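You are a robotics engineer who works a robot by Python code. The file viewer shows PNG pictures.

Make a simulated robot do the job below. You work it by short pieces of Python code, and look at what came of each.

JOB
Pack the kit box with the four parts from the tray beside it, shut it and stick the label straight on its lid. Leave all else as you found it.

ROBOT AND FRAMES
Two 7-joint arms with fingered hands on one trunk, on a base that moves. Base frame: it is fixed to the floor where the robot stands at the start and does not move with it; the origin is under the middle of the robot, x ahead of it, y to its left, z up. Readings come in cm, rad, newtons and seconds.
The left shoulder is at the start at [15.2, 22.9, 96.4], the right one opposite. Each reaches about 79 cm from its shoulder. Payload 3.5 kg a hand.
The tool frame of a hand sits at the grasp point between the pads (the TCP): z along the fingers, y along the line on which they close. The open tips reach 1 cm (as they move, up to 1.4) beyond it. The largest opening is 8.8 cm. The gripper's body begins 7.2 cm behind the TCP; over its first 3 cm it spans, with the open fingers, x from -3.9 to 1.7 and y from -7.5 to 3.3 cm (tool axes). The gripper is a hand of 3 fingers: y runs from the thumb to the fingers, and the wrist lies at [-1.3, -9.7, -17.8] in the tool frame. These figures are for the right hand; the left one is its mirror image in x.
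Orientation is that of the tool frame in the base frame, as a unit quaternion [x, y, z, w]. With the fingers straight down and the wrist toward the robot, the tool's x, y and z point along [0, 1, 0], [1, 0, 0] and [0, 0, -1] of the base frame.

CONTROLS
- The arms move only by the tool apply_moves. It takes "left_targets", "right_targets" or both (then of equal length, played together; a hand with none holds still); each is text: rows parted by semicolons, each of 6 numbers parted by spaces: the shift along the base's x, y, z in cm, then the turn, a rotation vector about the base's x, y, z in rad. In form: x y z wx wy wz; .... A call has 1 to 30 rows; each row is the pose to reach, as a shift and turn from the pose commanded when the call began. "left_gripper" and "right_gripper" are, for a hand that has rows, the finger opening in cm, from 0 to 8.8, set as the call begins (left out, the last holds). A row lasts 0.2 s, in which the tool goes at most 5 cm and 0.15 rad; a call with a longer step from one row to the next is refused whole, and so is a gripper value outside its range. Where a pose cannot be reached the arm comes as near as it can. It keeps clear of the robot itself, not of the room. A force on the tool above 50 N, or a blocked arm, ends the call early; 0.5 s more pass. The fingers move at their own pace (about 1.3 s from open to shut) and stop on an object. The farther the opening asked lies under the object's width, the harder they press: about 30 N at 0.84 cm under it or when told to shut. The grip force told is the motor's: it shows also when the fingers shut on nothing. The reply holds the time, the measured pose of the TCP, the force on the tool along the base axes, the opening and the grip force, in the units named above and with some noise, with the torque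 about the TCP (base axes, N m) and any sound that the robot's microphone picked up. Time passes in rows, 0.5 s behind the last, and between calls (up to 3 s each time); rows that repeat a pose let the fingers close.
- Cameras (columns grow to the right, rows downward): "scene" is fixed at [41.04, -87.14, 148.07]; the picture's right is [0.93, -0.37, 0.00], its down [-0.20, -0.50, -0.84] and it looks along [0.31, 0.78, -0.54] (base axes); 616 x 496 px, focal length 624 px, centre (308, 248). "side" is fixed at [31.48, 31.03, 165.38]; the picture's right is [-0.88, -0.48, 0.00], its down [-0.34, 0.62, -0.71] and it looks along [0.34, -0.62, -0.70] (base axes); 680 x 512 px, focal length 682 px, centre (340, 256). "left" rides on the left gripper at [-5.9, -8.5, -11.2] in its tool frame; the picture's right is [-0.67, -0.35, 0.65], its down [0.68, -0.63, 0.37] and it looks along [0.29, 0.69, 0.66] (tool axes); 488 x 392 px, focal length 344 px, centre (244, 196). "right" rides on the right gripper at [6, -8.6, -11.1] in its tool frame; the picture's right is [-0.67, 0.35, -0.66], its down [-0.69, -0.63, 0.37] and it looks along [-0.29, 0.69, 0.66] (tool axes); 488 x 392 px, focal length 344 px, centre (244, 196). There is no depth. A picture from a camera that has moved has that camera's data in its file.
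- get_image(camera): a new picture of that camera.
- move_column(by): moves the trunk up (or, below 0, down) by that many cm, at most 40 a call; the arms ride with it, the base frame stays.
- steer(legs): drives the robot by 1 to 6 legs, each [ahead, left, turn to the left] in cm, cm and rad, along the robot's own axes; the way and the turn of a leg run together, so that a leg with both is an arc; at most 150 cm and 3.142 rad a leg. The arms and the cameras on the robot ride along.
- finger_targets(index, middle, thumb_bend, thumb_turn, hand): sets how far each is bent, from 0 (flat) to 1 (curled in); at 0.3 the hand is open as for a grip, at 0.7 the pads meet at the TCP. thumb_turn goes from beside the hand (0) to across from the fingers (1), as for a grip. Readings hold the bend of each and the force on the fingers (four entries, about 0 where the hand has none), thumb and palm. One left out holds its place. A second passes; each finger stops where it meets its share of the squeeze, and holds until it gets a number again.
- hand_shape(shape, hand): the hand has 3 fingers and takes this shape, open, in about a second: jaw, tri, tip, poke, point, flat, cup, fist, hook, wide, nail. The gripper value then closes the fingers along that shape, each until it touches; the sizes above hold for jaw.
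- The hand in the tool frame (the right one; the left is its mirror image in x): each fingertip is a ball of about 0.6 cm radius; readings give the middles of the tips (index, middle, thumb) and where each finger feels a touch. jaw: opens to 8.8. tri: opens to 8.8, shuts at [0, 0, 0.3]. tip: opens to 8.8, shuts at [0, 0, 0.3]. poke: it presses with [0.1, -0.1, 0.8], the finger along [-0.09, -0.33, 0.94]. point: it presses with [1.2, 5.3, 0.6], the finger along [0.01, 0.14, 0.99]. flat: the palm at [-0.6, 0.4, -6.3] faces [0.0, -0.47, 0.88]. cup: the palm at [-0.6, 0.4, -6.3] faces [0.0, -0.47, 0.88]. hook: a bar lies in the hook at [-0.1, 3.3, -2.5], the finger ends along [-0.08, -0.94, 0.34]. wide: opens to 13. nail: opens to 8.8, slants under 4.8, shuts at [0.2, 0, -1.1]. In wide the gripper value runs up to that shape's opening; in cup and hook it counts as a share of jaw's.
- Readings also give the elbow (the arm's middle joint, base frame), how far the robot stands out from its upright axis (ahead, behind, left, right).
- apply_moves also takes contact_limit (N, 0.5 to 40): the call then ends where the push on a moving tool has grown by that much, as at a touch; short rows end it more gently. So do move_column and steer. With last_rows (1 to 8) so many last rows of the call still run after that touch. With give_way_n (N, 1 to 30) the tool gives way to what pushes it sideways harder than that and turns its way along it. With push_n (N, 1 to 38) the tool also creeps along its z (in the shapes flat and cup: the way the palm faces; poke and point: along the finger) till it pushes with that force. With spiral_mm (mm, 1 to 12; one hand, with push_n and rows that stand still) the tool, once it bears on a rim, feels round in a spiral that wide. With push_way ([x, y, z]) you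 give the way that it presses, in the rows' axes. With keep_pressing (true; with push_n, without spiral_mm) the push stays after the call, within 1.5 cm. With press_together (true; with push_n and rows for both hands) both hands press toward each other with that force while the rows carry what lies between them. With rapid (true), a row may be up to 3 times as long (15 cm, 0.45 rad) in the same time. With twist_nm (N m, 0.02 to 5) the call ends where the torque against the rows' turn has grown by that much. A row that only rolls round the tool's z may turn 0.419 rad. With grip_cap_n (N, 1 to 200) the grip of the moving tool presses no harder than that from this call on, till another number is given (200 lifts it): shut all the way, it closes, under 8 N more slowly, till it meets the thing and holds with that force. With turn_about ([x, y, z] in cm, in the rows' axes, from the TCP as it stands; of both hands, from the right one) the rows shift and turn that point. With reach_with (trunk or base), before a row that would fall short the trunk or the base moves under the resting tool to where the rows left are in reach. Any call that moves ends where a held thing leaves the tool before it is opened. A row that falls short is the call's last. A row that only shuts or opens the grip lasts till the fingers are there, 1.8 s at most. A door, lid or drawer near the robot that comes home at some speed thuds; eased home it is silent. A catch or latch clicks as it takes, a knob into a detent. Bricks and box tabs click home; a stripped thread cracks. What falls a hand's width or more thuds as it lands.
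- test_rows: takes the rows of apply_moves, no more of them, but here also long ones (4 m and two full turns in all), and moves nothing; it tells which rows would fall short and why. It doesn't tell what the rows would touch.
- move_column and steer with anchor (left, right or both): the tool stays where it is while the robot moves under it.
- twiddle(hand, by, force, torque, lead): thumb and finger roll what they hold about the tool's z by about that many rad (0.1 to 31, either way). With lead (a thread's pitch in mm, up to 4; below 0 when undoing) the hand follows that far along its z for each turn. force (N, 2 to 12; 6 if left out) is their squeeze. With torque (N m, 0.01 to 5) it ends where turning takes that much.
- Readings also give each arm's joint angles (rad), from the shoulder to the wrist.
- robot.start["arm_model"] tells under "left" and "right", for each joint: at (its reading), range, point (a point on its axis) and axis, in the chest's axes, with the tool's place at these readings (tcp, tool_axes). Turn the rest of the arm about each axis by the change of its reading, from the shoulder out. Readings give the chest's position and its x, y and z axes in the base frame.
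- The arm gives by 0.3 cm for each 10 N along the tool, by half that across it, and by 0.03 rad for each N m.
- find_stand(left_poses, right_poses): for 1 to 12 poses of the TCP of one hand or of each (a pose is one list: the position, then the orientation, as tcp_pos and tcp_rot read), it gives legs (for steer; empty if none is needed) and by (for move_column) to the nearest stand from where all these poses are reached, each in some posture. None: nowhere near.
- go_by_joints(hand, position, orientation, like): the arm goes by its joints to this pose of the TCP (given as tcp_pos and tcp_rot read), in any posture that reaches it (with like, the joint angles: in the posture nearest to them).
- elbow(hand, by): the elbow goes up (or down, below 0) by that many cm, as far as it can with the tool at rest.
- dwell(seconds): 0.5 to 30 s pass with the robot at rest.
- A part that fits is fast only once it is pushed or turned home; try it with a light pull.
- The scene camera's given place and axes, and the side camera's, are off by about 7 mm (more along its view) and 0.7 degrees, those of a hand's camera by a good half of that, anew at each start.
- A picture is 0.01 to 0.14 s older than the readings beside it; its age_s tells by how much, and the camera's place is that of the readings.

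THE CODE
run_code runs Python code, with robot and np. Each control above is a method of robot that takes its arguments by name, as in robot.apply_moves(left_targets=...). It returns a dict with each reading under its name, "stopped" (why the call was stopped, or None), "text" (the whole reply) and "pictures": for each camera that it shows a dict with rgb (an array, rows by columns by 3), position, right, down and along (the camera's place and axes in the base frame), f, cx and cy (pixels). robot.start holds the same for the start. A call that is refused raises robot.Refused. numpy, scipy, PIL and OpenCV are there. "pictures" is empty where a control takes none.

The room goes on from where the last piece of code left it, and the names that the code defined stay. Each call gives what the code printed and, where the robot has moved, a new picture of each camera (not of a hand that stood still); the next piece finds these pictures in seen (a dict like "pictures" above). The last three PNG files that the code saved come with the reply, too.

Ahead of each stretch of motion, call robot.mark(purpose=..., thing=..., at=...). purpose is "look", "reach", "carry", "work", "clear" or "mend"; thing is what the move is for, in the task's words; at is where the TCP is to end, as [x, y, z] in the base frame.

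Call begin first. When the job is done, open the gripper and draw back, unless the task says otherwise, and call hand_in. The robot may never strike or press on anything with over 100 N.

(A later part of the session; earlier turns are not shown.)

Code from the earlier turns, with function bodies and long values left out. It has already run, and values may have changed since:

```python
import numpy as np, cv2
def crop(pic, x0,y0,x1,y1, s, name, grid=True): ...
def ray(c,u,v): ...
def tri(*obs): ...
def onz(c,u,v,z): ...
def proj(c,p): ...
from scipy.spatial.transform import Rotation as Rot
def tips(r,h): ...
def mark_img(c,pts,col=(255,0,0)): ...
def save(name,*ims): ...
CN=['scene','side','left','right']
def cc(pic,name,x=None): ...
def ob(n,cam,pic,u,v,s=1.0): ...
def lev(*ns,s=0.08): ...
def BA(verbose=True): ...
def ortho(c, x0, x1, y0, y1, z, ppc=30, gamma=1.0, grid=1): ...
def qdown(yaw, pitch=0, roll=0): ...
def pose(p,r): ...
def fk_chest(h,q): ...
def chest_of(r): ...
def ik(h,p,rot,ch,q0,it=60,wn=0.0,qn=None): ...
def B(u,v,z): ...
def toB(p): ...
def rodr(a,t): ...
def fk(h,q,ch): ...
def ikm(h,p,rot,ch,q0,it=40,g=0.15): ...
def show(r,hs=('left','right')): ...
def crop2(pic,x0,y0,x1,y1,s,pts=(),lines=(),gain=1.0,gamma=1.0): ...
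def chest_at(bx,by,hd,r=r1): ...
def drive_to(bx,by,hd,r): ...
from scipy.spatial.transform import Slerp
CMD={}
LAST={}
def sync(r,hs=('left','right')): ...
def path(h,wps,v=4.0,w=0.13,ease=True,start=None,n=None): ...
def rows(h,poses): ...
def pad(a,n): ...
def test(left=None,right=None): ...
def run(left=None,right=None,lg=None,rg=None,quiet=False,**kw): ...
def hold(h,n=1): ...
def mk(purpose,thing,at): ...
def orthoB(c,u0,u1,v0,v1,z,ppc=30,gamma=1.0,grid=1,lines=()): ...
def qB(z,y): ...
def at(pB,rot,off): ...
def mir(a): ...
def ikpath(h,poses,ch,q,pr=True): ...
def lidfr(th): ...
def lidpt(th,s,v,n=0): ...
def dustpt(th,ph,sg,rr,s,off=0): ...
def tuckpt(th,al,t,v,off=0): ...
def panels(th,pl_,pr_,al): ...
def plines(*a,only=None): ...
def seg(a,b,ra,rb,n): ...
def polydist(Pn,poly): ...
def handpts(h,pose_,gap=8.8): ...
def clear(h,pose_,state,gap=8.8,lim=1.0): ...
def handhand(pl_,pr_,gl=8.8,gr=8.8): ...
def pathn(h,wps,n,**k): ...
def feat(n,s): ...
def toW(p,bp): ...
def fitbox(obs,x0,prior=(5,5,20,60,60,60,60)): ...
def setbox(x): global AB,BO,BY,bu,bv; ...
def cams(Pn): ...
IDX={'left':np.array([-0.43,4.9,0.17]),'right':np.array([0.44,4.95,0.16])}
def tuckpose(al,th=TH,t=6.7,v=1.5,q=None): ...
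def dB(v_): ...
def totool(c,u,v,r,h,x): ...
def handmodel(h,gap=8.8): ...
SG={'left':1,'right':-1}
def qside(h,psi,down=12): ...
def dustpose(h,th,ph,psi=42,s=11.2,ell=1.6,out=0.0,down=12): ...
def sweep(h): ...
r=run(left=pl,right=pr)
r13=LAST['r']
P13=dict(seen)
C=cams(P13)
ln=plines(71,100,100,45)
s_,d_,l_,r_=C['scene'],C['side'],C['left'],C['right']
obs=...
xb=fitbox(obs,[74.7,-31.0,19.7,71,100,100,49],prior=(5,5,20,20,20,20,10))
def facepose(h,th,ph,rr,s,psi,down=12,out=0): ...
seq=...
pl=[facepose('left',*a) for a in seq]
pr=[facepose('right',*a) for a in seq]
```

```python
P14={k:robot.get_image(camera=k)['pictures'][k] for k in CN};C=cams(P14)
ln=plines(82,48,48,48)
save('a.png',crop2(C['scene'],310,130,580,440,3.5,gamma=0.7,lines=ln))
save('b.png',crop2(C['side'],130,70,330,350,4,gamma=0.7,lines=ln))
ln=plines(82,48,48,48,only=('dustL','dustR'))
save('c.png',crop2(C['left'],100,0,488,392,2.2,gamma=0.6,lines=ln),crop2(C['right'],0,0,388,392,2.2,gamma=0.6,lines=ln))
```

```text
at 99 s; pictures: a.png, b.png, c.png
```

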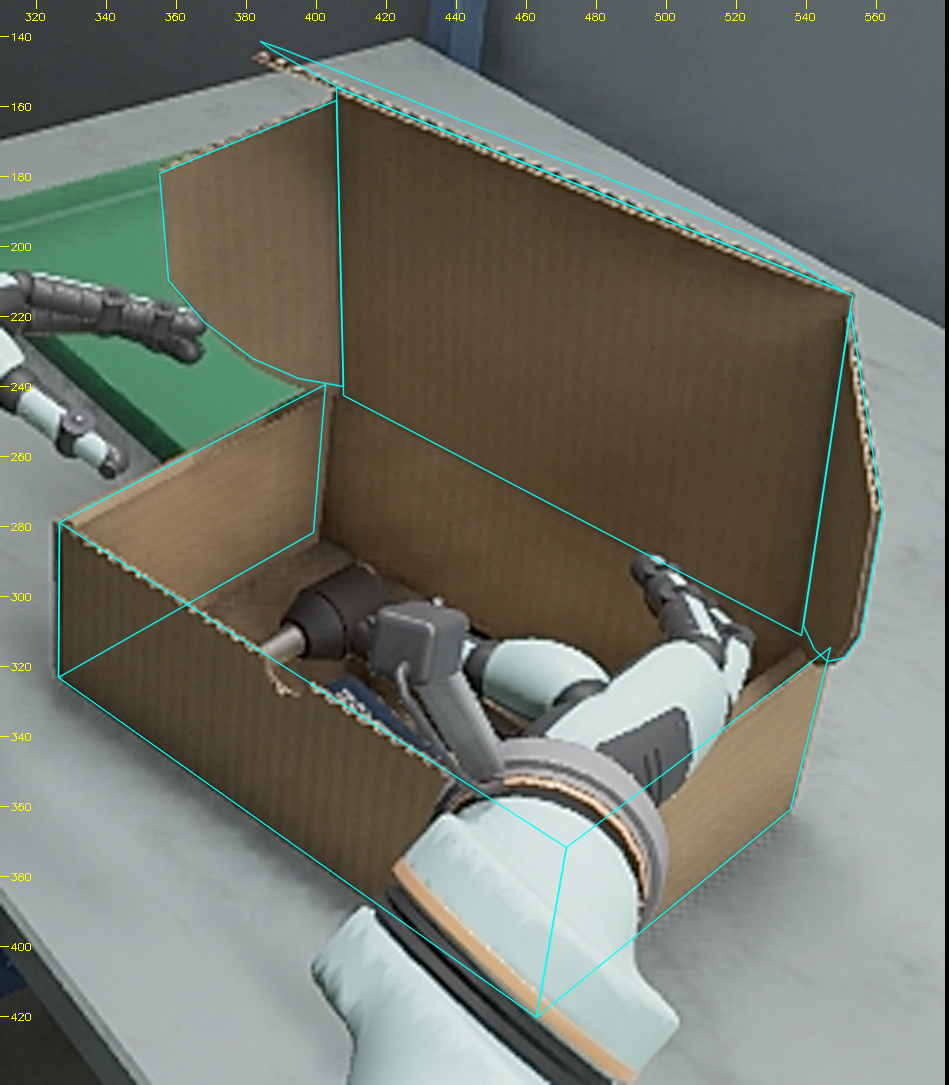

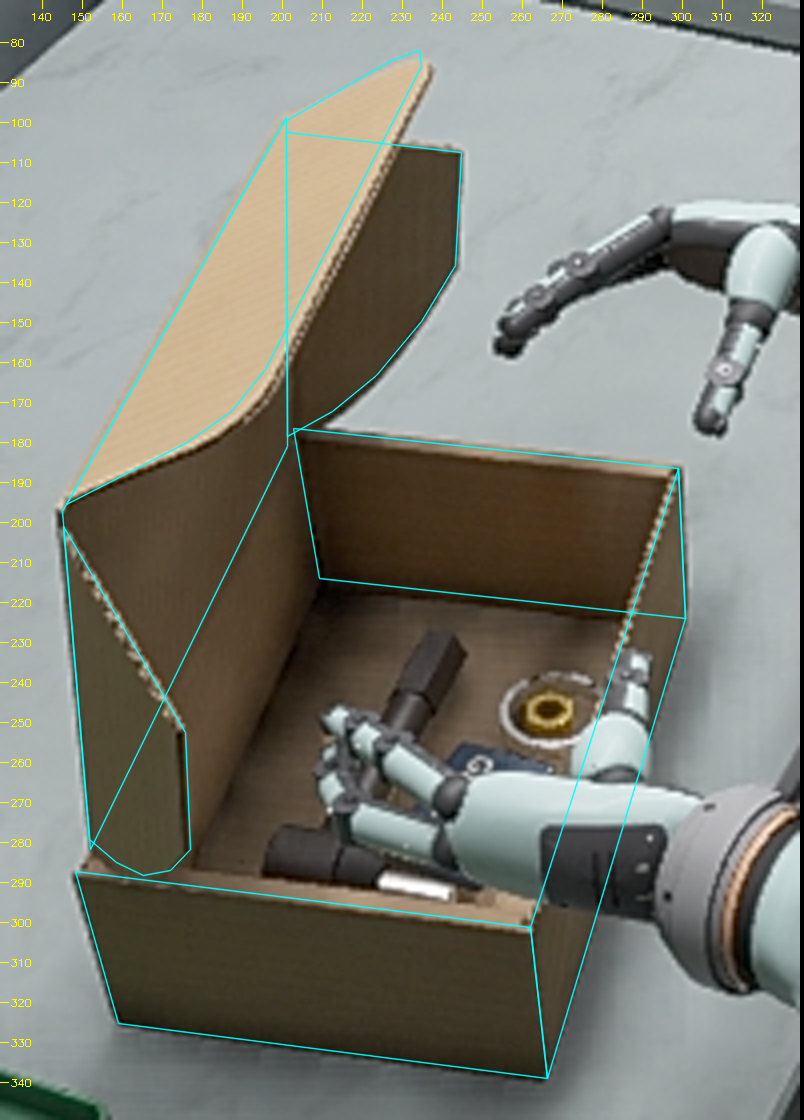

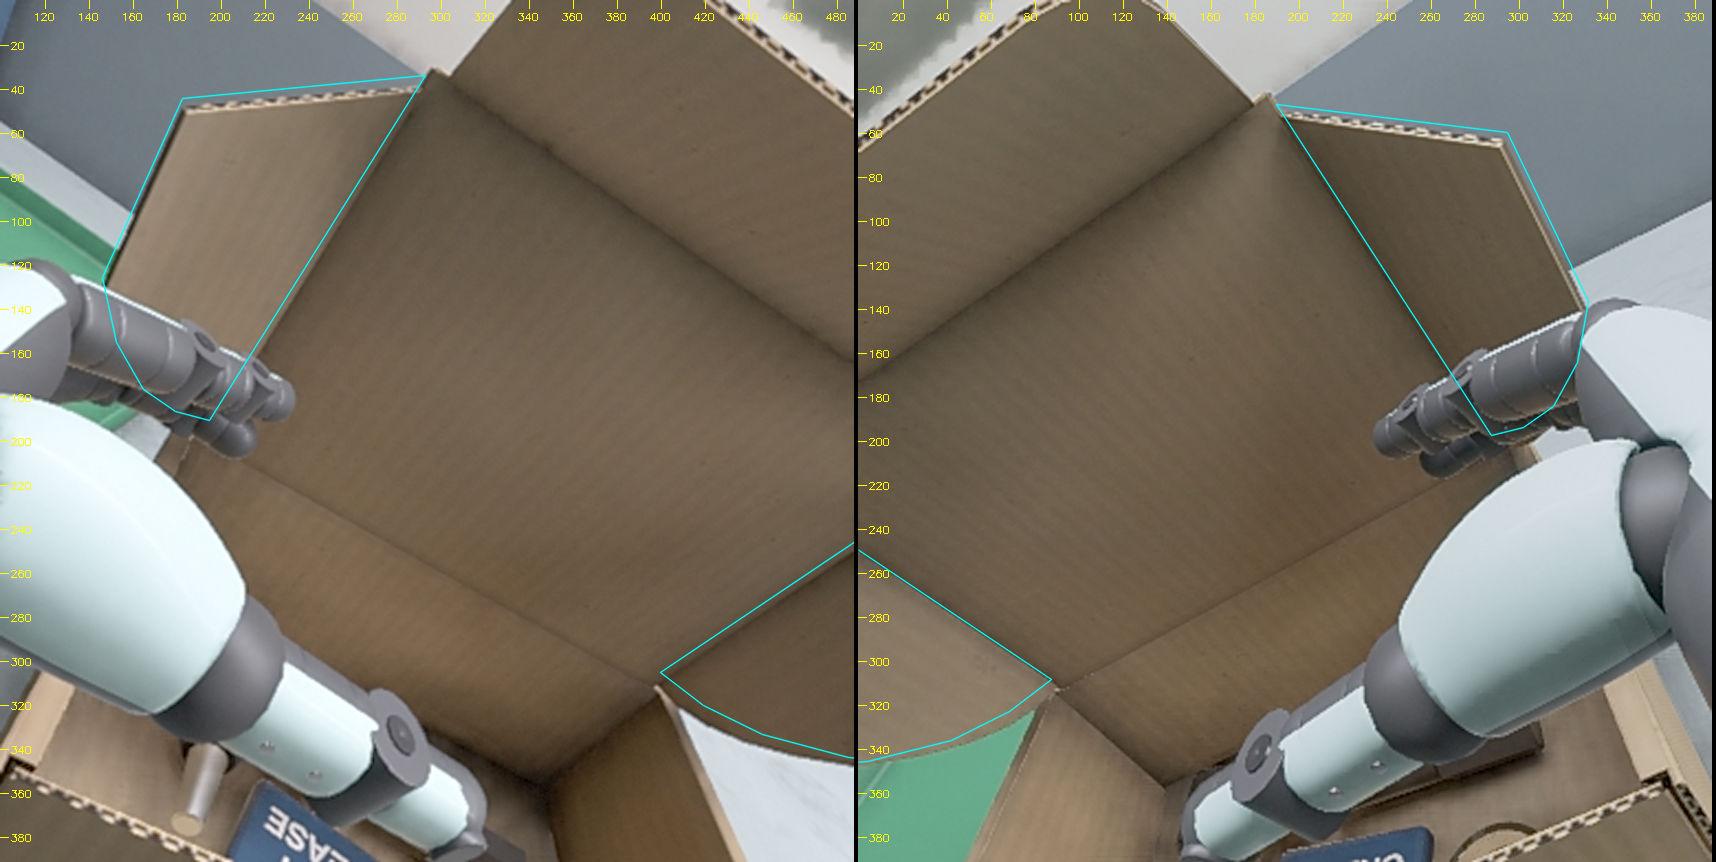

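```python
HZ=94.5
def tp(h,p,psi,down=12):
    q=qside(h,psi,down);return (at((p[0],SG[h]*p[1],p[2]),q,IDX[h]),q)
def regrip(h):
    w=[tp(h,(6.4,16.5,104.0),22),tp(h,(8.8,18.7,105.6),16),tp(h,(11.8,17.2,106.6),12),facepose(h,82,46,2.8,12.8,10,out=0.3)]
    a=path(h,w,v=2.4,ease=False,n=7)
    sq=[(81.5,58,10),(80.5,72,10),(79,85,10),(77,94,9),(74,98,8),(70.5,98,7),(67,98,6),(63.5,98,5)]
    return a,[facepose(h,th,ph,2.8,12.8,psi) for th,ph,psi in sq],sq
aL,bL,sq=regrip('left');aR,bR,_=regrip('right')
ok=True
for x in aL:
    c=clear('left',x,(82,48,48,51),lim=1.2);print(toB(x[0]+x[1].apply(IDX['left'])),c);ok&=all(v>0.1 for v in c.values())
for s_,x in zip(sq,bL): print(s_,clear('left',x,(s_[0],s_[1],s_[1],51),lim=1.2))
for th,psi in [(55,3),(47,1),(40,0),(33,0)]: print(th,clear('left',facepose('left',th,98,2.8,12.8,psi),(th,98,98,52),lim=2))
test(left=aL+bL+[facepose('left',th,98,2.8,12.8,psi) for th,psi in [(55,3),(47,1),(40,0),(33,0)]],right=aR+bR+[facepose('right',th,98,2.8,12.8,psi) for th,psi in [(55,3),(47,1),(40,0),(33,0)]])
if ok:
    mk('mend','side flaps and lid of the kit box',bL[-1][0])
    r=run(left=aL+bL,right=aR+bR);print(toB(tips(r,'left')[0]),toB(tips(r,'right')[0]))
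```

```text
[  5.89  13.44 102.73] {}
[  6.04  15.43 103.5 ] {}
[  6.84  17.23 104.36] {}
[  8.24  18.65 105.24] {}
[ 10.27  17.98 106.2 ] {'fing/dustL': 1.1}
[ 12.29  16.74 106.73] {}
[ 13.04  14.43 106.97] {'fing/dustL': 0.3}
(81.5, 58, 10) {'fing/dustL': 0.0}
(80.5, 72, 10) {'fing/dustL': -0.0}
(79, 85, 10) {'fing/dustL': -0.0}
(77, 94, 9) {'fing/dustL': -0.0}
(74, 98, 8) {'fing/dustL': -0.0}
(70.5, 98, 7) {'fing/dustL': -0.0}
(67, 98, 6) {'fing/dustL': -0.0}
(63.5, 98, 5) {'fing/dustL': -0.0}
55 {'fing/dustL': -0.0}
47 {'fing/dustL': -0.0}
40 {'fing/dustL': -0.0}
33 {'fing/dustL': -0.0}
test: every row is in reach
left fingertips at the last pose, as now bent (base frame): [[74.2, -18.6, 99.1], [74.2, -18.4, 97.6], [64.8, -21.6, 98.7]]
right fingertips at the last pose, as now bent (base frame): [[81.5, -41.0, 99.2], [82.0, -41.1, 97.9], [72.6, -44.5, 98.8]]
t 102.7 stopped: None
left [ 73.38 -18.84 104.44] B [  2.98  11.94 104.44] rot [0.42, 0.655, -0.337, 0.531] F [-0.9, 3.3, 1.6] gap 8.77 grip 0.0 
   q [ 0.39  0.78 -0.59  2.17  0.32 -0.66  2.29] el [36.48, 12.77, 101.25] ff [2.1, 1.2, 0.0, 0.0, 0.0, 0.1]
right [ 81.15 -41.14 104.56] B [  2.89 -11.67 104.56] rot [0.479, 0.612, 0.389, -0.495] F [1.6, -3.1, 0.6] gap 8.45 grip 0.1 
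   q [ 0.89  1.22 -1.11  1.66 -0.02  0.47  2.5 ] el [54.5, -77.6, 116.46] ff [3.7, 0.0, 0.1, 0.0, 0.1, 0.0]
  > left_touch: [[-0.59, 4.99, 0.59], [0.62, 5.25, 0.9], -]
  > right_touch: [[0.93, 5.31, 0.58], -, -]
  > left joints allow a turn about the tool's z of: [5.585, -1.047]
  > right joints allow a turn about the tool's z of: [0.873, -1.745]
[  7.99  12.1  104.97] [  7.8  -11.86 105.08]
at 103 s; pictures: scene, right, left, side
```

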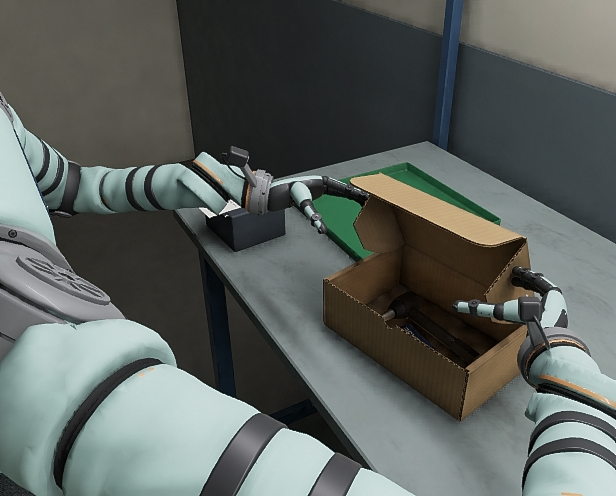

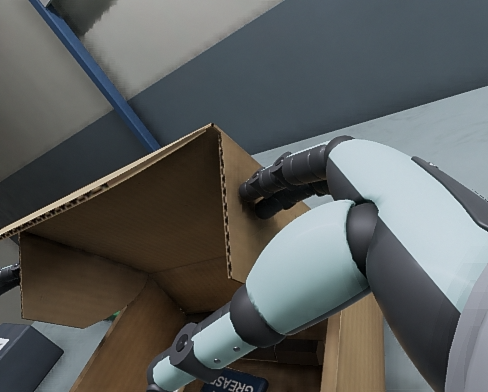

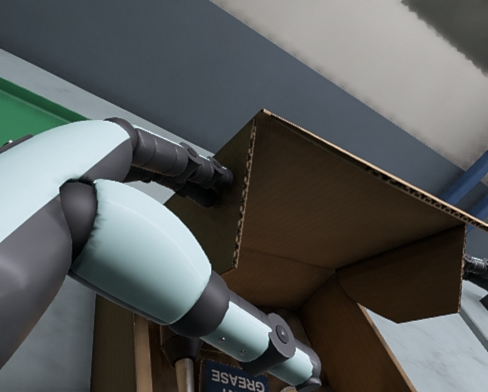

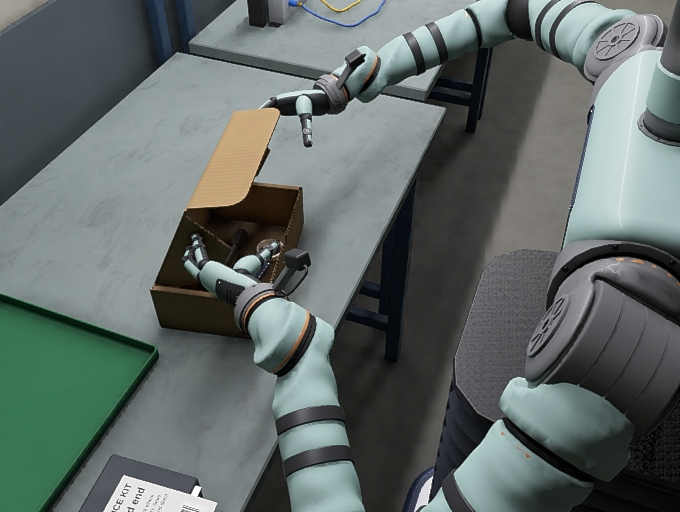

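```python
r15=LAST['r'];P15={k:robot.get_image(camera=k)['pictures'][k] for k in CN};C=cams(P15)
ln=plines(64,98,98,52)
save('a.png',crop2(C['scene'],310,150,580,440,3.5,gamma=0.7,lines=ln))
save('b.png',crop2(C['side'],130,90,330,350,4,gamma=0.7,lines=ln))
save('c.png',crop2(C['left'],100,60,488,392,2.2,gamma=0.6),crop2(C['right'],0,60,388,392,2.2,gamma=0.6))
```

```text
at 103 s; pictures: a.png, b.png, c.png
```

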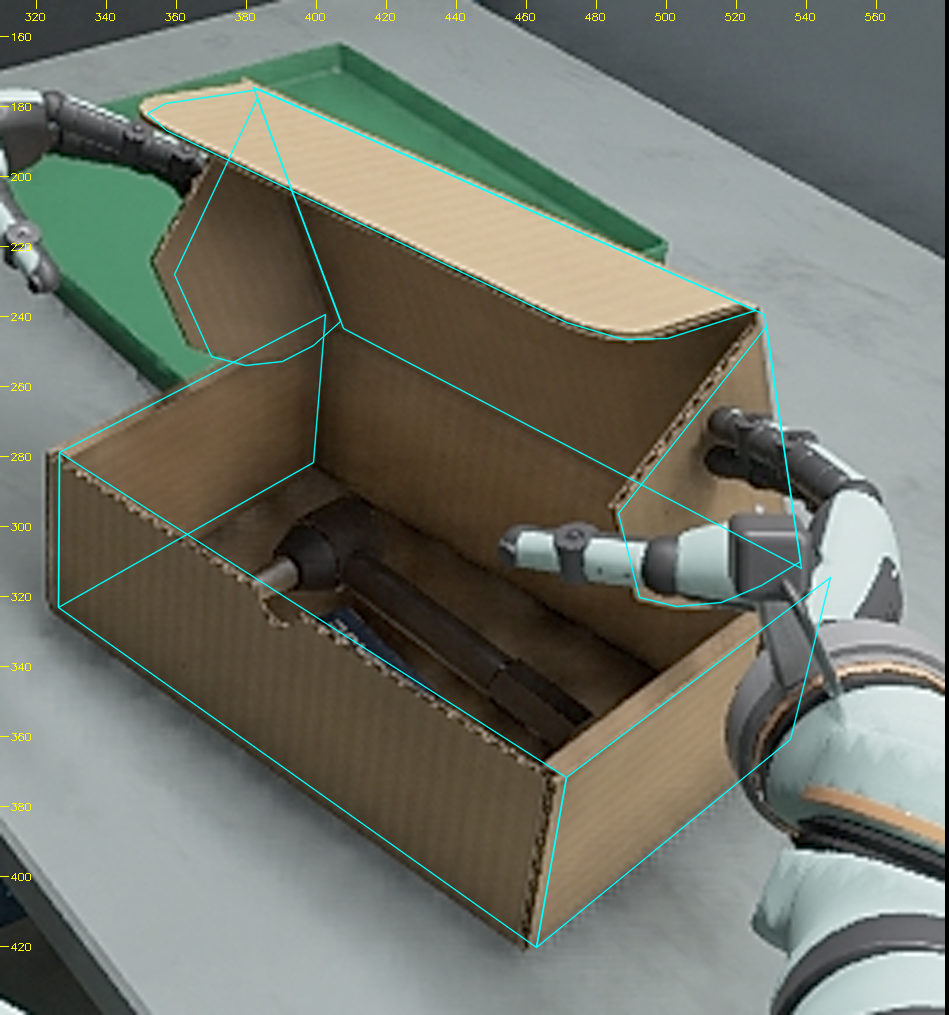

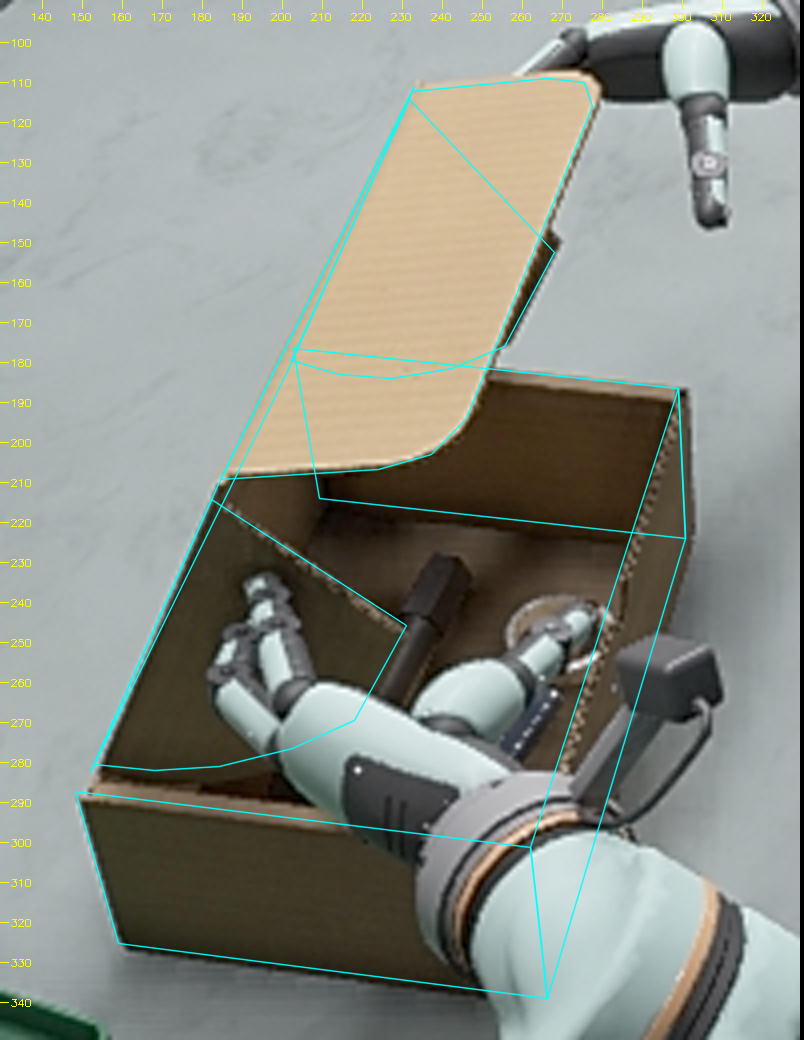

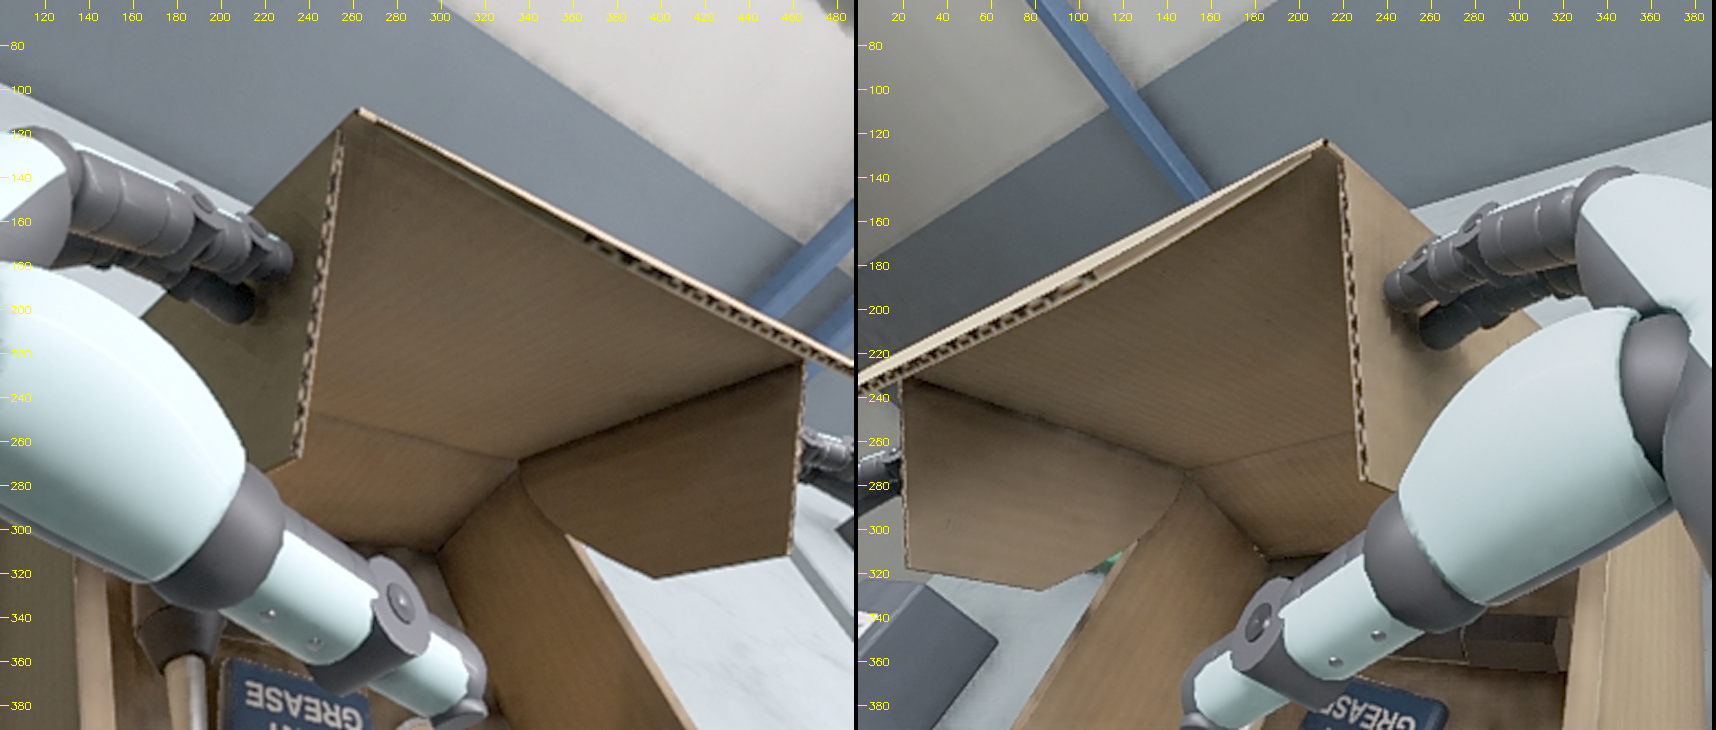

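```python
s_,d_,l_,r_=C['scene'],C['side'],C['left'],C['right']
obs=[(s_,'FLt',323,278.5),(s_,'FLb',323.7,323),(s_,'FRt',468.5,371.5),(s_,'FRb',460.5,421),(s_,'lidL',380,172.5),(s_,'flapR',484.5,294),(s_,'flapL',353,224),(s_,'flap2L',364,248.5),(s_,'tuckedge',430,223),
(d_,'FRt',301.7,187),(d_,'FRb',303,224.5),(d_,'BLb',160.5,326.5),(d_,'BLt',150.5,289),(d_,'lidL',184,210.5),(d_,'lidR',234,109.5),(d_,'flapL',231,246.5),(d_,'flapR',269.5,149.5),(d_,'tuckedge',262,157),
(l_,'flapL',234.5,267),(l_,'flapR',459,312),(l_,'flap2R',398,322.5),(l_,'lidL',263,109),(r_,'flapR',229,277.5),(r_,'flapL',22,317.5),(r_,'flap2L',83,327.5),(r_,'lidR',212,123)]
xb=fitbox(obs,[74.2,-31.1,19.4,64,98,98,52],prior=(5,5,20,20,20,20,10));setbox(xb)
for n in ('flapL','flapR','flap2L'):
    o=[(c,u+.5,v+.5) for c,m,u,v in obs if m==n];p,e=tri(*o);print(n,toB(p),feat(n,xb[3:]),e)
for h in('left','right'):
    for k in (0,1):
        f=toB(tips(r15,h)[k]);o,es,en=lidfr(xb[3]);print(h,f,'s,n',(f-o)@es,(f-o)@en)
```

```text
fit x,y,yaw,theta,phiL,phiR,alpha [ 74.15 -30.98  19.26  64.87  93.15  97.52  53.89] rms 1.21 max 4.5
flapL [  4.17  11.19 102.9 ] [  4.21  11.24 102.75] [0.17, 0.26, 0.28, 0.16]
flapR [  4.21 -10.78 102.94] [  4.26 -10.68 102.77] [0.09, 0.24, 0.26, 0.03]
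flap2L [ 6.93 11.68 97.56] [ 6.53 11.24 97.81] [0.03, 0.03]
left [  8.29  11.89 104.97] s,n 12.879539747987987 2.8110053021097356
left [  8.31  12.04 103.51] s,n 11.547631208085244 3.411703082777641
right [  8.16 -12.07 105.08] s,n 13.033928338550263 2.872774695540979
right [  8.07 -12.1  103.6 ] s,n 11.72845861499558 3.5851086046051925
at 103 s; pictures: none, as the robot has not moved
```

```python
sq=[(63,100,5),(58.5,100,4),(53.5,100,3),(48.5,100,2),(43.5,100,1),(39,100,0),(35.5,100,0),(34,100,0)]
pl=[facepose('left',th,ph,2.8,12.9,psi) for th,ph,psi in sq];pr=[facepose('right',th,ph,2.85,12.9,psi) for th,ph,psi in sq]
print(toB(pl[0][0])-toB(CMD['left'][0]),toB(pr[0][0])-toB(CMD['right'][0]))
mk('work','lid of the kit box',pl[-1][0])
r=run(left=pl,right=pr);print(toB(tips(r,'left')[0]),toB(tips(r,'right')[0]))
```

```text
[-0.44  0.12  0.01] [-0.55  0.33 -0.01]
t 104.9 stopped: None
left [ 69.09 -19.78  98.81] B [-1.08 12.25 98.81] rot [0.449, 0.635, -0.361, 0.514] F [-0.6, -0.7, -0.6] gap 8.7 grip 0.1 
   q [ 0.25  0.78 -0.65  2.15  0.19 -0.44  2.2 ] el [32.73, 12.72, 99.77] ff [0.1, 0.0, 0.0, 0.0, 0.0, 0.1]
right [ 77.   -42.71  99.13] B [ -1.18 -12.01  99.13] rot [0.452, 0.631, 0.365, -0.514] F [0.1, 0.1, -0.3] gap 8.57 grip 0.1 
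   q [ 0.75  1.2  -1.1   1.64 -0.07  0.62  2.33] el [52.39, -78.01, 113.66] ff [0.0, 0.0, 0.0, 0.0, 0.0, 0.1]
  > left joints allow a turn about the tool's z of: [5.585, -1.222]
  > right joints allow a turn about the tool's z of: [0.873, -1.571]
[ 3.65 11.81 99.29] [  3.76 -11.83  99.5 ]
at 105 s; pictures: scene, right, left, side
```

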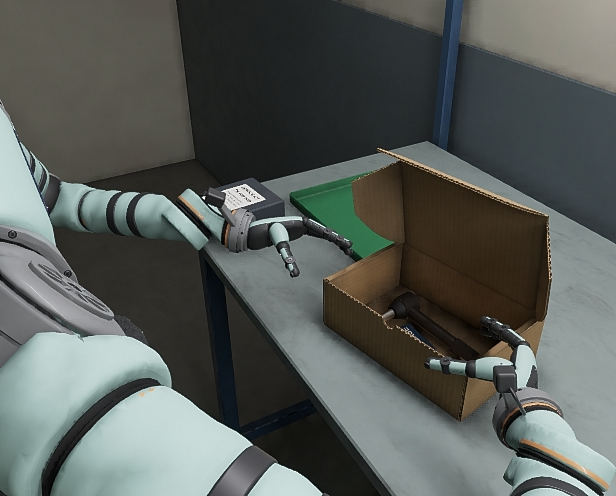

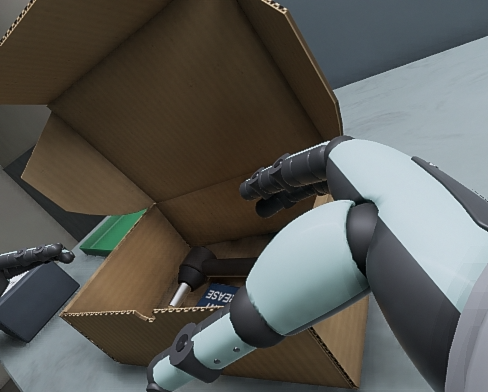

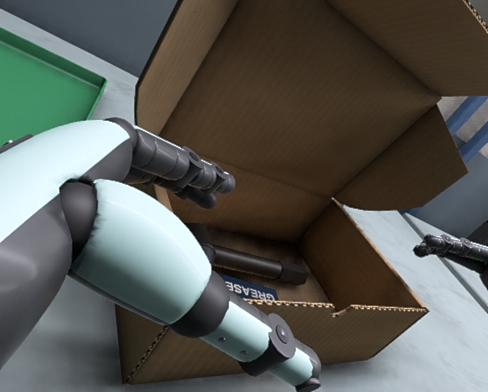

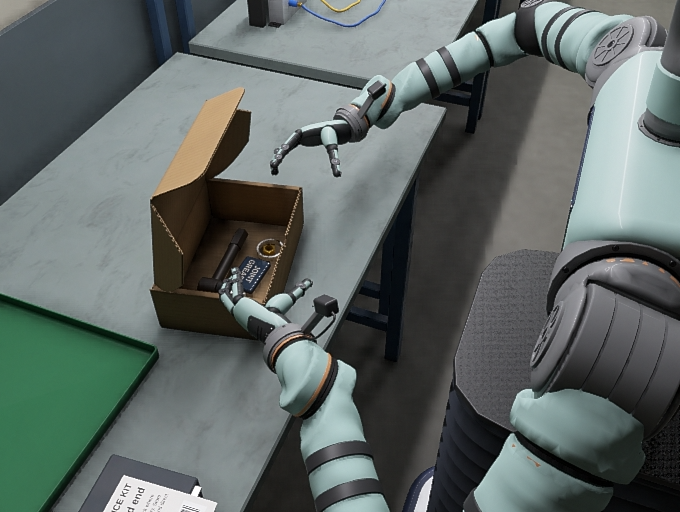

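```python
r16=LAST['r'];P16={k:robot.get_image(camera=k)['pictures'][k] for k in CN};C=cams(P16)
ln=plines(80,50,50,51)
save('a.png',crop2(C['scene'],310,130,580,440,3.5,gamma=0.7,lines=ln))
save('b.png',crop2(C['side'],130,70,330,350,4,gamma=0.7,lines=ln))
save('c.png',crop2(C['left'],280,130,440,310,5,gamma=0.55),crop2(C['right'],70,130,230,310,5,gamma=0.55))
```

```text
at 105 s; pictures: a.png, b.png, c.png
```

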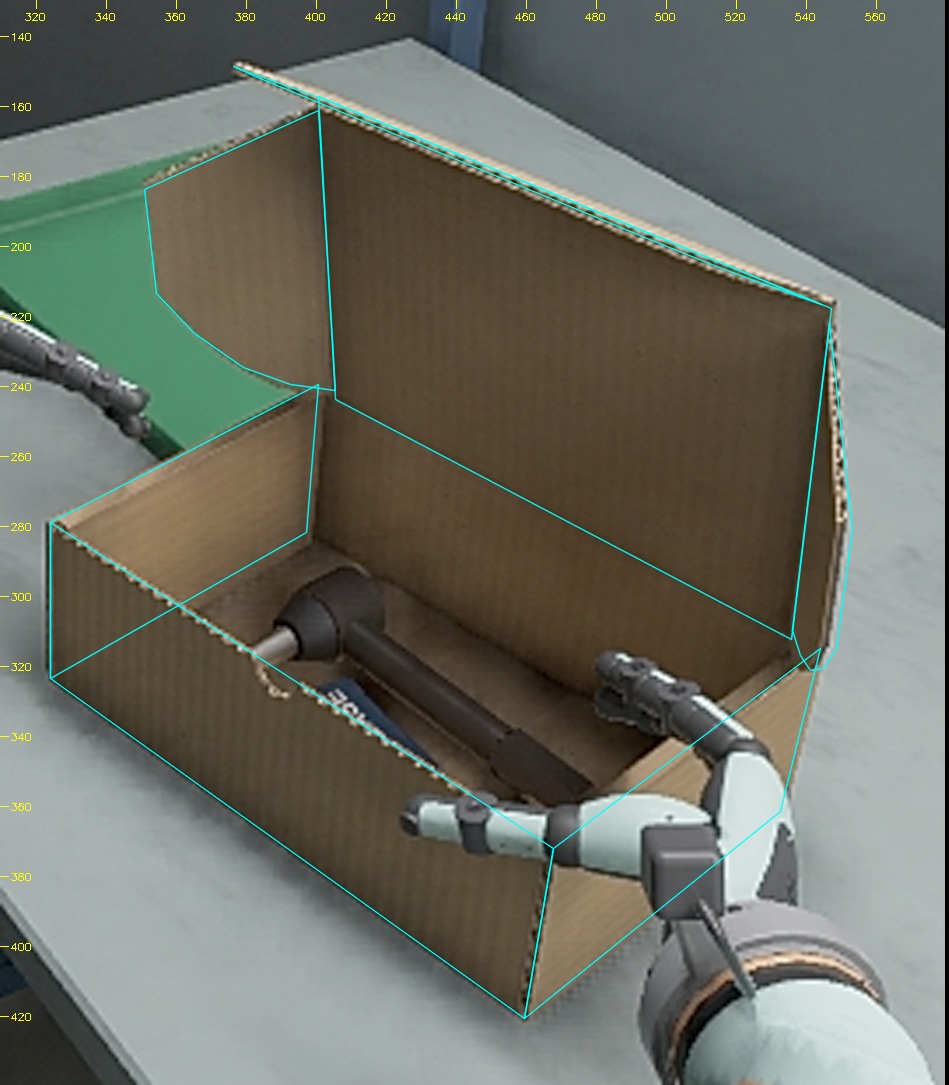

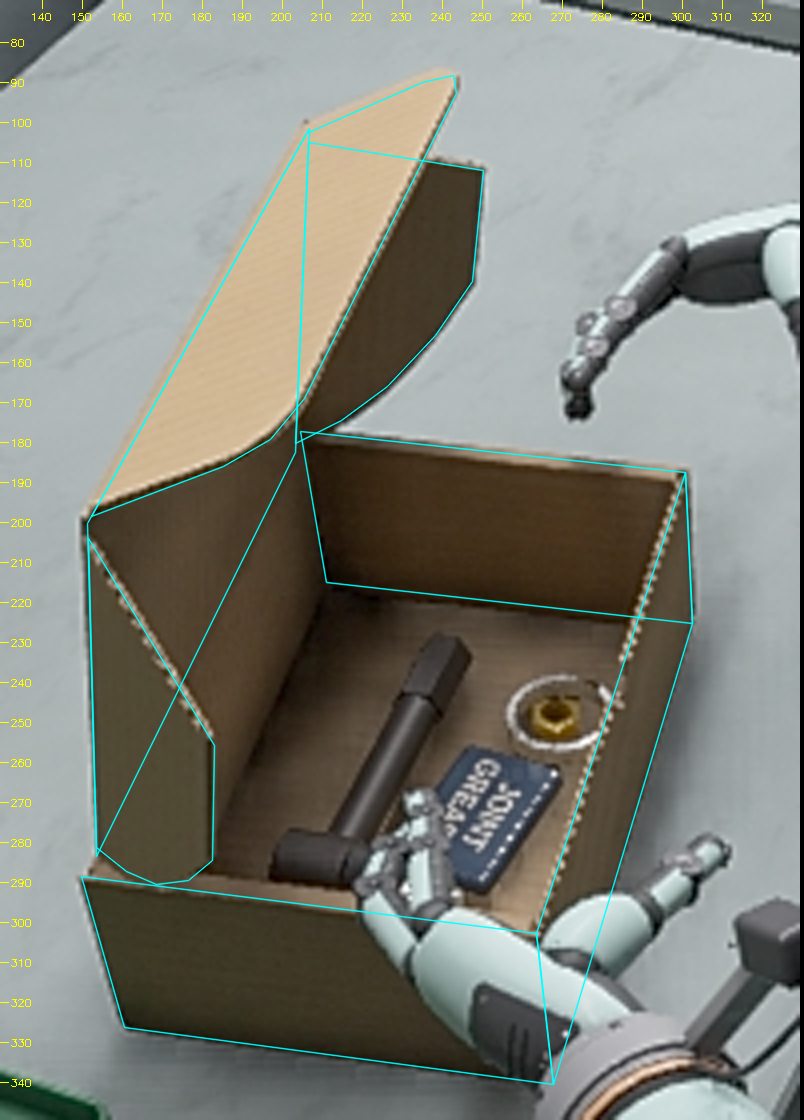

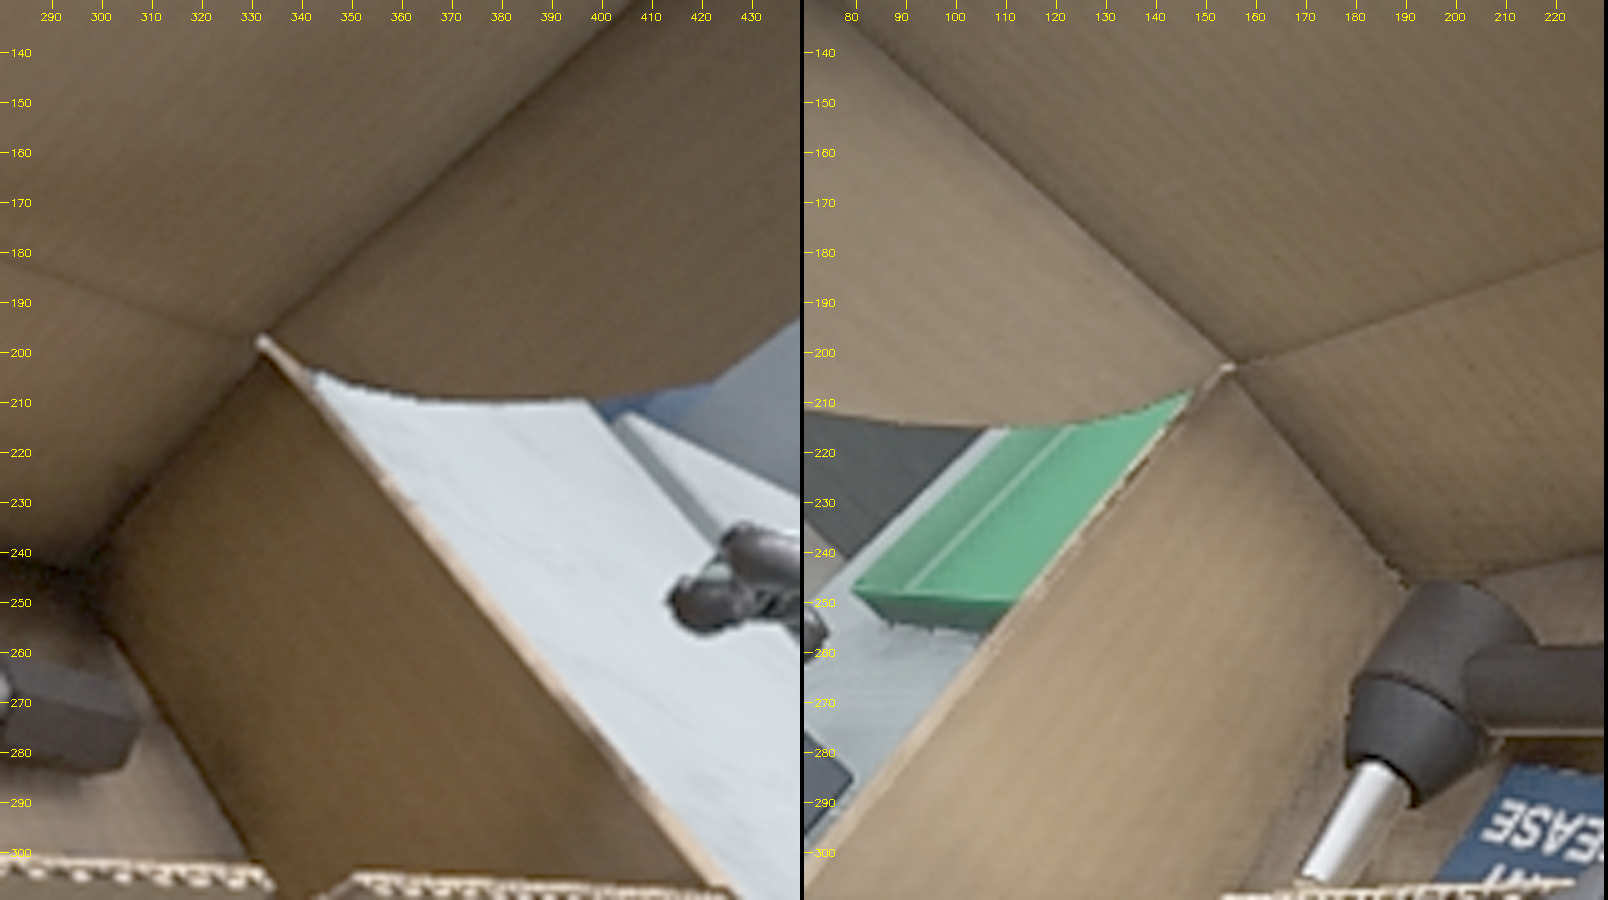

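```python
s_,d_=C['scene'],C['side']
obs=[(s_,'FLt',323,278.5),(s_,'FLb',323.7,323),(s_,'FRb',459.5,421),(s_,'lidR',548.5,215.5),(s_,'flapR',550,278.5),(s_,'flapL',350.7,181.5),(s_,'flap2L',354.5,213),(s_,'BLt',401.5,240),
(d_,'FRt',301.7,187),(d_,'FRb',303,224.5),(d_,'BLb',160.3,326.5),(d_,'BLt',149.7,288.7),(d_,'BRt',204.5,176.5),(d_,'lidL',150,198.5),(d_,'lidR',206,100),(d_,'flapL',183,254),(d_,'flapR',251,111),(d_,'flap2R',248.3,139.5),(d_,'tuckedge',228,125)]
xb=fitbox(obs,[74.15,-31.0,19.3,80,50,52,51],prior=(5,5,20,20,20,20,10));setbox(xb)
TH,PL_,PR_,AL=xb[3:]
def pinchpose(th,ph,psi,pit,rr=5.9,s=11.5,back=0.0,h='right'):
    sg=SG[h];o,es,en=lidfr(th);V=np.array([0,sg,0.]);p=np.radians(psi);k=np.radians(pit)
    d=-np.sin(p)*en-np.cos(p)*V;m=-np.cos(p)*en+np.sin(p)*V
    z=np.cos(k)*d-np.sin(k)*es;q=qB(z,m)
    return (at(dustpt(th,ph,sg,rr,s)-back*z,q,np.array([0,0,0.3])),q)
PIT=32
gp=pinchpose(TH,PR_,PR_+3,PIT);pre=pinchpose(TH,PR_,PR_+3,PIT,back=3.2)
sr=Slerp([0,1],Rot.concatenate([CMD['right'][1],pre[1]]))
mid=(0.5*(CMD['right'][0]+pre[0])+dB([-1.5,-1.5,1.0]),sr(0.6))
pr=path('right',[mid,pre,gp],v=2.2,w=0.12)
pl=path('left',[tp('left',(5.5,16.5,103.0),6),tp('left',(8.2,18.7,105.2),10),facepose('left',TH,PL_,4.3,12.3,12,out=1.6),facepose('left',TH,PL_,4.3,12.3,12,out=0.35)],n=len(pr))
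stt=(TH,PL_,PR_,AL)
for i,(a,b) in enumerate(zip(pl,pr)): print(i,clear('left',a,stt),clear('right',b,stt,gap=max(3.5,8.8-1.3*i)))
fold=[(80,60,61),(79.5,70,68),(79,80,74),(78,89,80),(76.5,95,84),(74,98,86),(71,99,87)]
low=[(68,32),(65,32),(62,32),(59,32),(56,32),(53,34),(50,36),(47,38),(45,40)]
fR=[pinchpose(th,ph,psi,PIT) for th,ph,psi in fold];fL=[facepose('left',th,ph,4.3,12.3,12-i) for i,(th,ph,psi) in enumerate(fold)]
lR=[pinchpose(th,99,87,pit) for th,pit in low];lL=[facepose('left',th,99,4.3,12.3,max(0,5-i)) for i,(th,pit) in enumerate(low)]
for (th,ph),a,b in zip([f[:2] for f in fold]+[(l[0],99) for l in low],fL+lL,fR+lR): print(th,ph,clear('left',a,(th,ph,ph,AL),lim=1.5),clear('right',b,(th,ph,ph,AL),gap=0.3,lim=1.5),round(handhand(a,b,8.8,0.3),1),toB(b[0]+b[1].apply([-1.3,-9.7,-17.8])))
print(len(pr));test(left=pl+fL+lL,right=pr+fR+lR)
```

```text
fit x,y,yaw,theta,phiL,phiR,alpha [ 74.09 -30.99  19.18  81.15  51.27  53.01  54.73] rms 0.65 max 1.5
0 {} {}
1 {} {}
2 {} {}
3 {} {}
4 {} {}
5 {} {}
6 {} {}
7 {} {}
8 {} {}
9 {} {}
10 {'fing/dustL': 0.7} {}
11 {'fing/dustL': 0.3} {}
80 60 {'fing/dustL': 0.0} {'fing/dustR': -0.1, 'thumb/dustR': -0.1} 22.1 [-10.65 -13.89 110.05]
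79.5 70 {'fing/dustL': -0.0} {'fing/dustR': -0.1, 'thumb/dustR': -0.1} 19.6 [-10.99 -10.68 109.77]
79 80 {'fing/dustL': -0.0} {'fing/dustR': -0.1, 'thumb/dustR': -0.1} 17.1 [-10.98  -7.77 109.56]
78 89 {'fing/dustL': -0.0} {'fing/dustR': -0.1, 'thumb/dustR': -0.1} 14.0 [-10.72  -4.99 109.19]
76.5 95 {'fing/dustL': -0.0} {'fing/dustR': -0.1, 'thumb/dustR': -0.1} 11.9 [-10.58  -3.17 108.6 ]
74 98 {'fing/dustL': -0.0} {'fing/dustR': -0.1, 'thumb/dustR': -0.2} 10.9 [-10.86  -2.27 107.51]
71 99 {'fing/dustL': -0.0} {'fing/dustR': -0.1, 'thumb/dustR': -0.2} 10.5 [-11.34  -1.88 106.12]
68 99 {'fing/dustL': -0.0} {'fing/dustR': -0.1, 'thumb/dustR': -0.2} 10.5 [-11.91  -1.88 104.66]
65 99 {'fing/dustL': -0.0} {'fing/dustR': -0.1, 'thumb/dustR': -0.2} 10.6 [-12.41  -1.88 103.17]
62 99 {'fing/dustL': -0.0} {'fing/dustR': -0.1, 'thumb/dustR': -0.2} 10.8 [-12.82  -1.88 101.66]
59 99 {'fing/dustL': -0.0} {'fing/dustR': -0.1, 'thumb/dustR': -0.2} 11.0 [-13.15  -1.88 100.12]
56 99 {'fing/dustL': -0.0} {'fing/dustR': -0.1, 'thumb/dustR': -0.2} 11.2 [-13.41  -1.88  98.57]
53 99 {'fing/dustL': -0.0} {'fing/dustR': -0.1, 'thumb/dustR': -0.1} 11.3 [-13.67  -1.86  97.64]
50 99 {'fing/dustL': -0.0} {'fing/dustR': -0.1, 'thumb/dustR': -0.1} 11.3 [-13.89  -1.85  96.69]
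47 99 {'fing/dustL': -0.0} {'fing/dustR': -0.1, 'thumb/dustR': -0.1} 11.3 [-14.08  -1.83  95.73]
45 99 {'fing/dustL': -0.0} {'fing/dustR': -0.1, 'thumb/dustR': -0.1} 11.3 [-14.21  -1.81  95.29]
12
test: every row is in reach
left fingertips at the last pose, as now bent (base frame): [[74.2, -18.7, 100.2], [74.4, -18.3, 98.7], [64.9, -21.6, 99.7]]
right fingertips at the last pose, as now bent (base frame): [[82.7, -44.3, 99.3], [83.0, -44.4, 98.0], [79.1, -35.1, 98.5]]
at 105 s; pictures: scene, side
```

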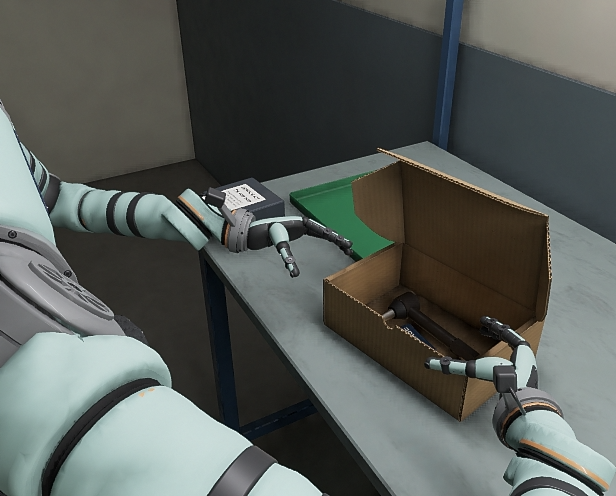

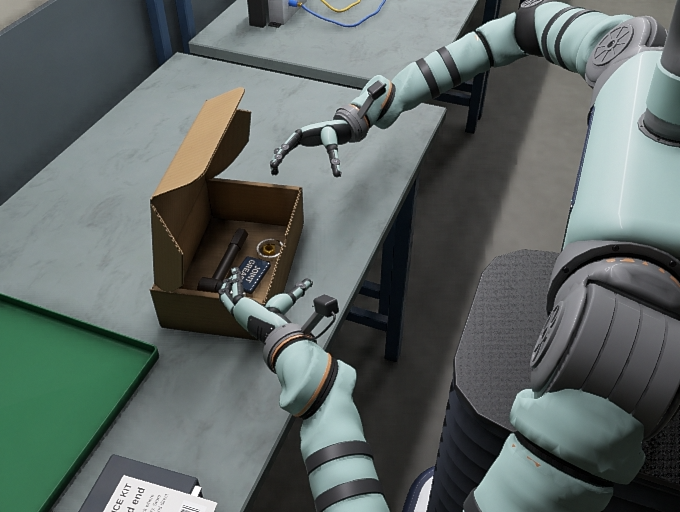

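```python
mk('mend','side flaps and lid of the kit box',gp[0])
r=run(left=pl,right=pr,rg=3.2)
if not r['stopped'] and max(r['right_finger forces'])<1.0:
    r=run(right=hold('right',2),rg=0.0,grip_cap_n=16);print(r['right_fingertips'])
```

```text
t 108.4 stopped: None
left [ 75.41 -14.97 105.89] B [  6.51  14.7  105.89] rot [0.382, 0.678, -0.308, 0.548] F [0.7, -0.8, 0.1] gap 8.7 grip 0.0 
   q [ 0.39  0.8  -0.52  2.16  0.33 -0.74  2.37] el [36.69, 13.44, 101.52] ff [0.1, 0.0, 0.0, 0.0, 0.0, 0.0]
right [ 87.87 -42.15 105.51] B [  9.35 -15.07 105.51] rot [0.745, 0.394, 0.498, -0.207] F [0.7, -0.1, 0.8] gap 3.25 grip 0.1 
   q [ 0.61  0.83 -0.59  1.98  0.33 -1.16  2.58] el [53.28, -72.44, 105.59] ff [0.1, 0.1, 0.0, 0.1, 0.0, 0.1]
  > left joints allow a turn about the tool's z of: [5.585, -1.047]
  > right joints allow a turn about the tool's z of: [1.396, -1.047]
t 110.7 stopped: None
right [ 87.87 -42.18 105.49] B [  9.34 -15.1  105.49] rot [0.745, 0.394, 0.498, -0.207] F [0.2, -1.5, 0.8] gap 0.02 grip 15.6 
   q [ 0.61  0.83 -0.59  1.98  0.33 -1.16  2.58] el [53.28, -72.44, 105.59] ff [9.1, 6.8, 0.0, 0.0, 15.3, 0.0]
  > left_mean force: [-0.12, -0.04, 0.01]
  > right_mean force: [0.18, -0.39, 0.11]
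  > right_touch: [[0.56, -0.03, 0.42], [-0.79, 0.0, 0.36], [0.06, -0.33, 0.23]]
  > right joints allow a turn about the tool's z of: [1.396, -1.047]
[[0.63, 0.3, 0.3], [-0.72, 0.24, 0.5], [0.08, -0.69, 0.17]]
at 111 s; pictures: scene, right, left, side
```

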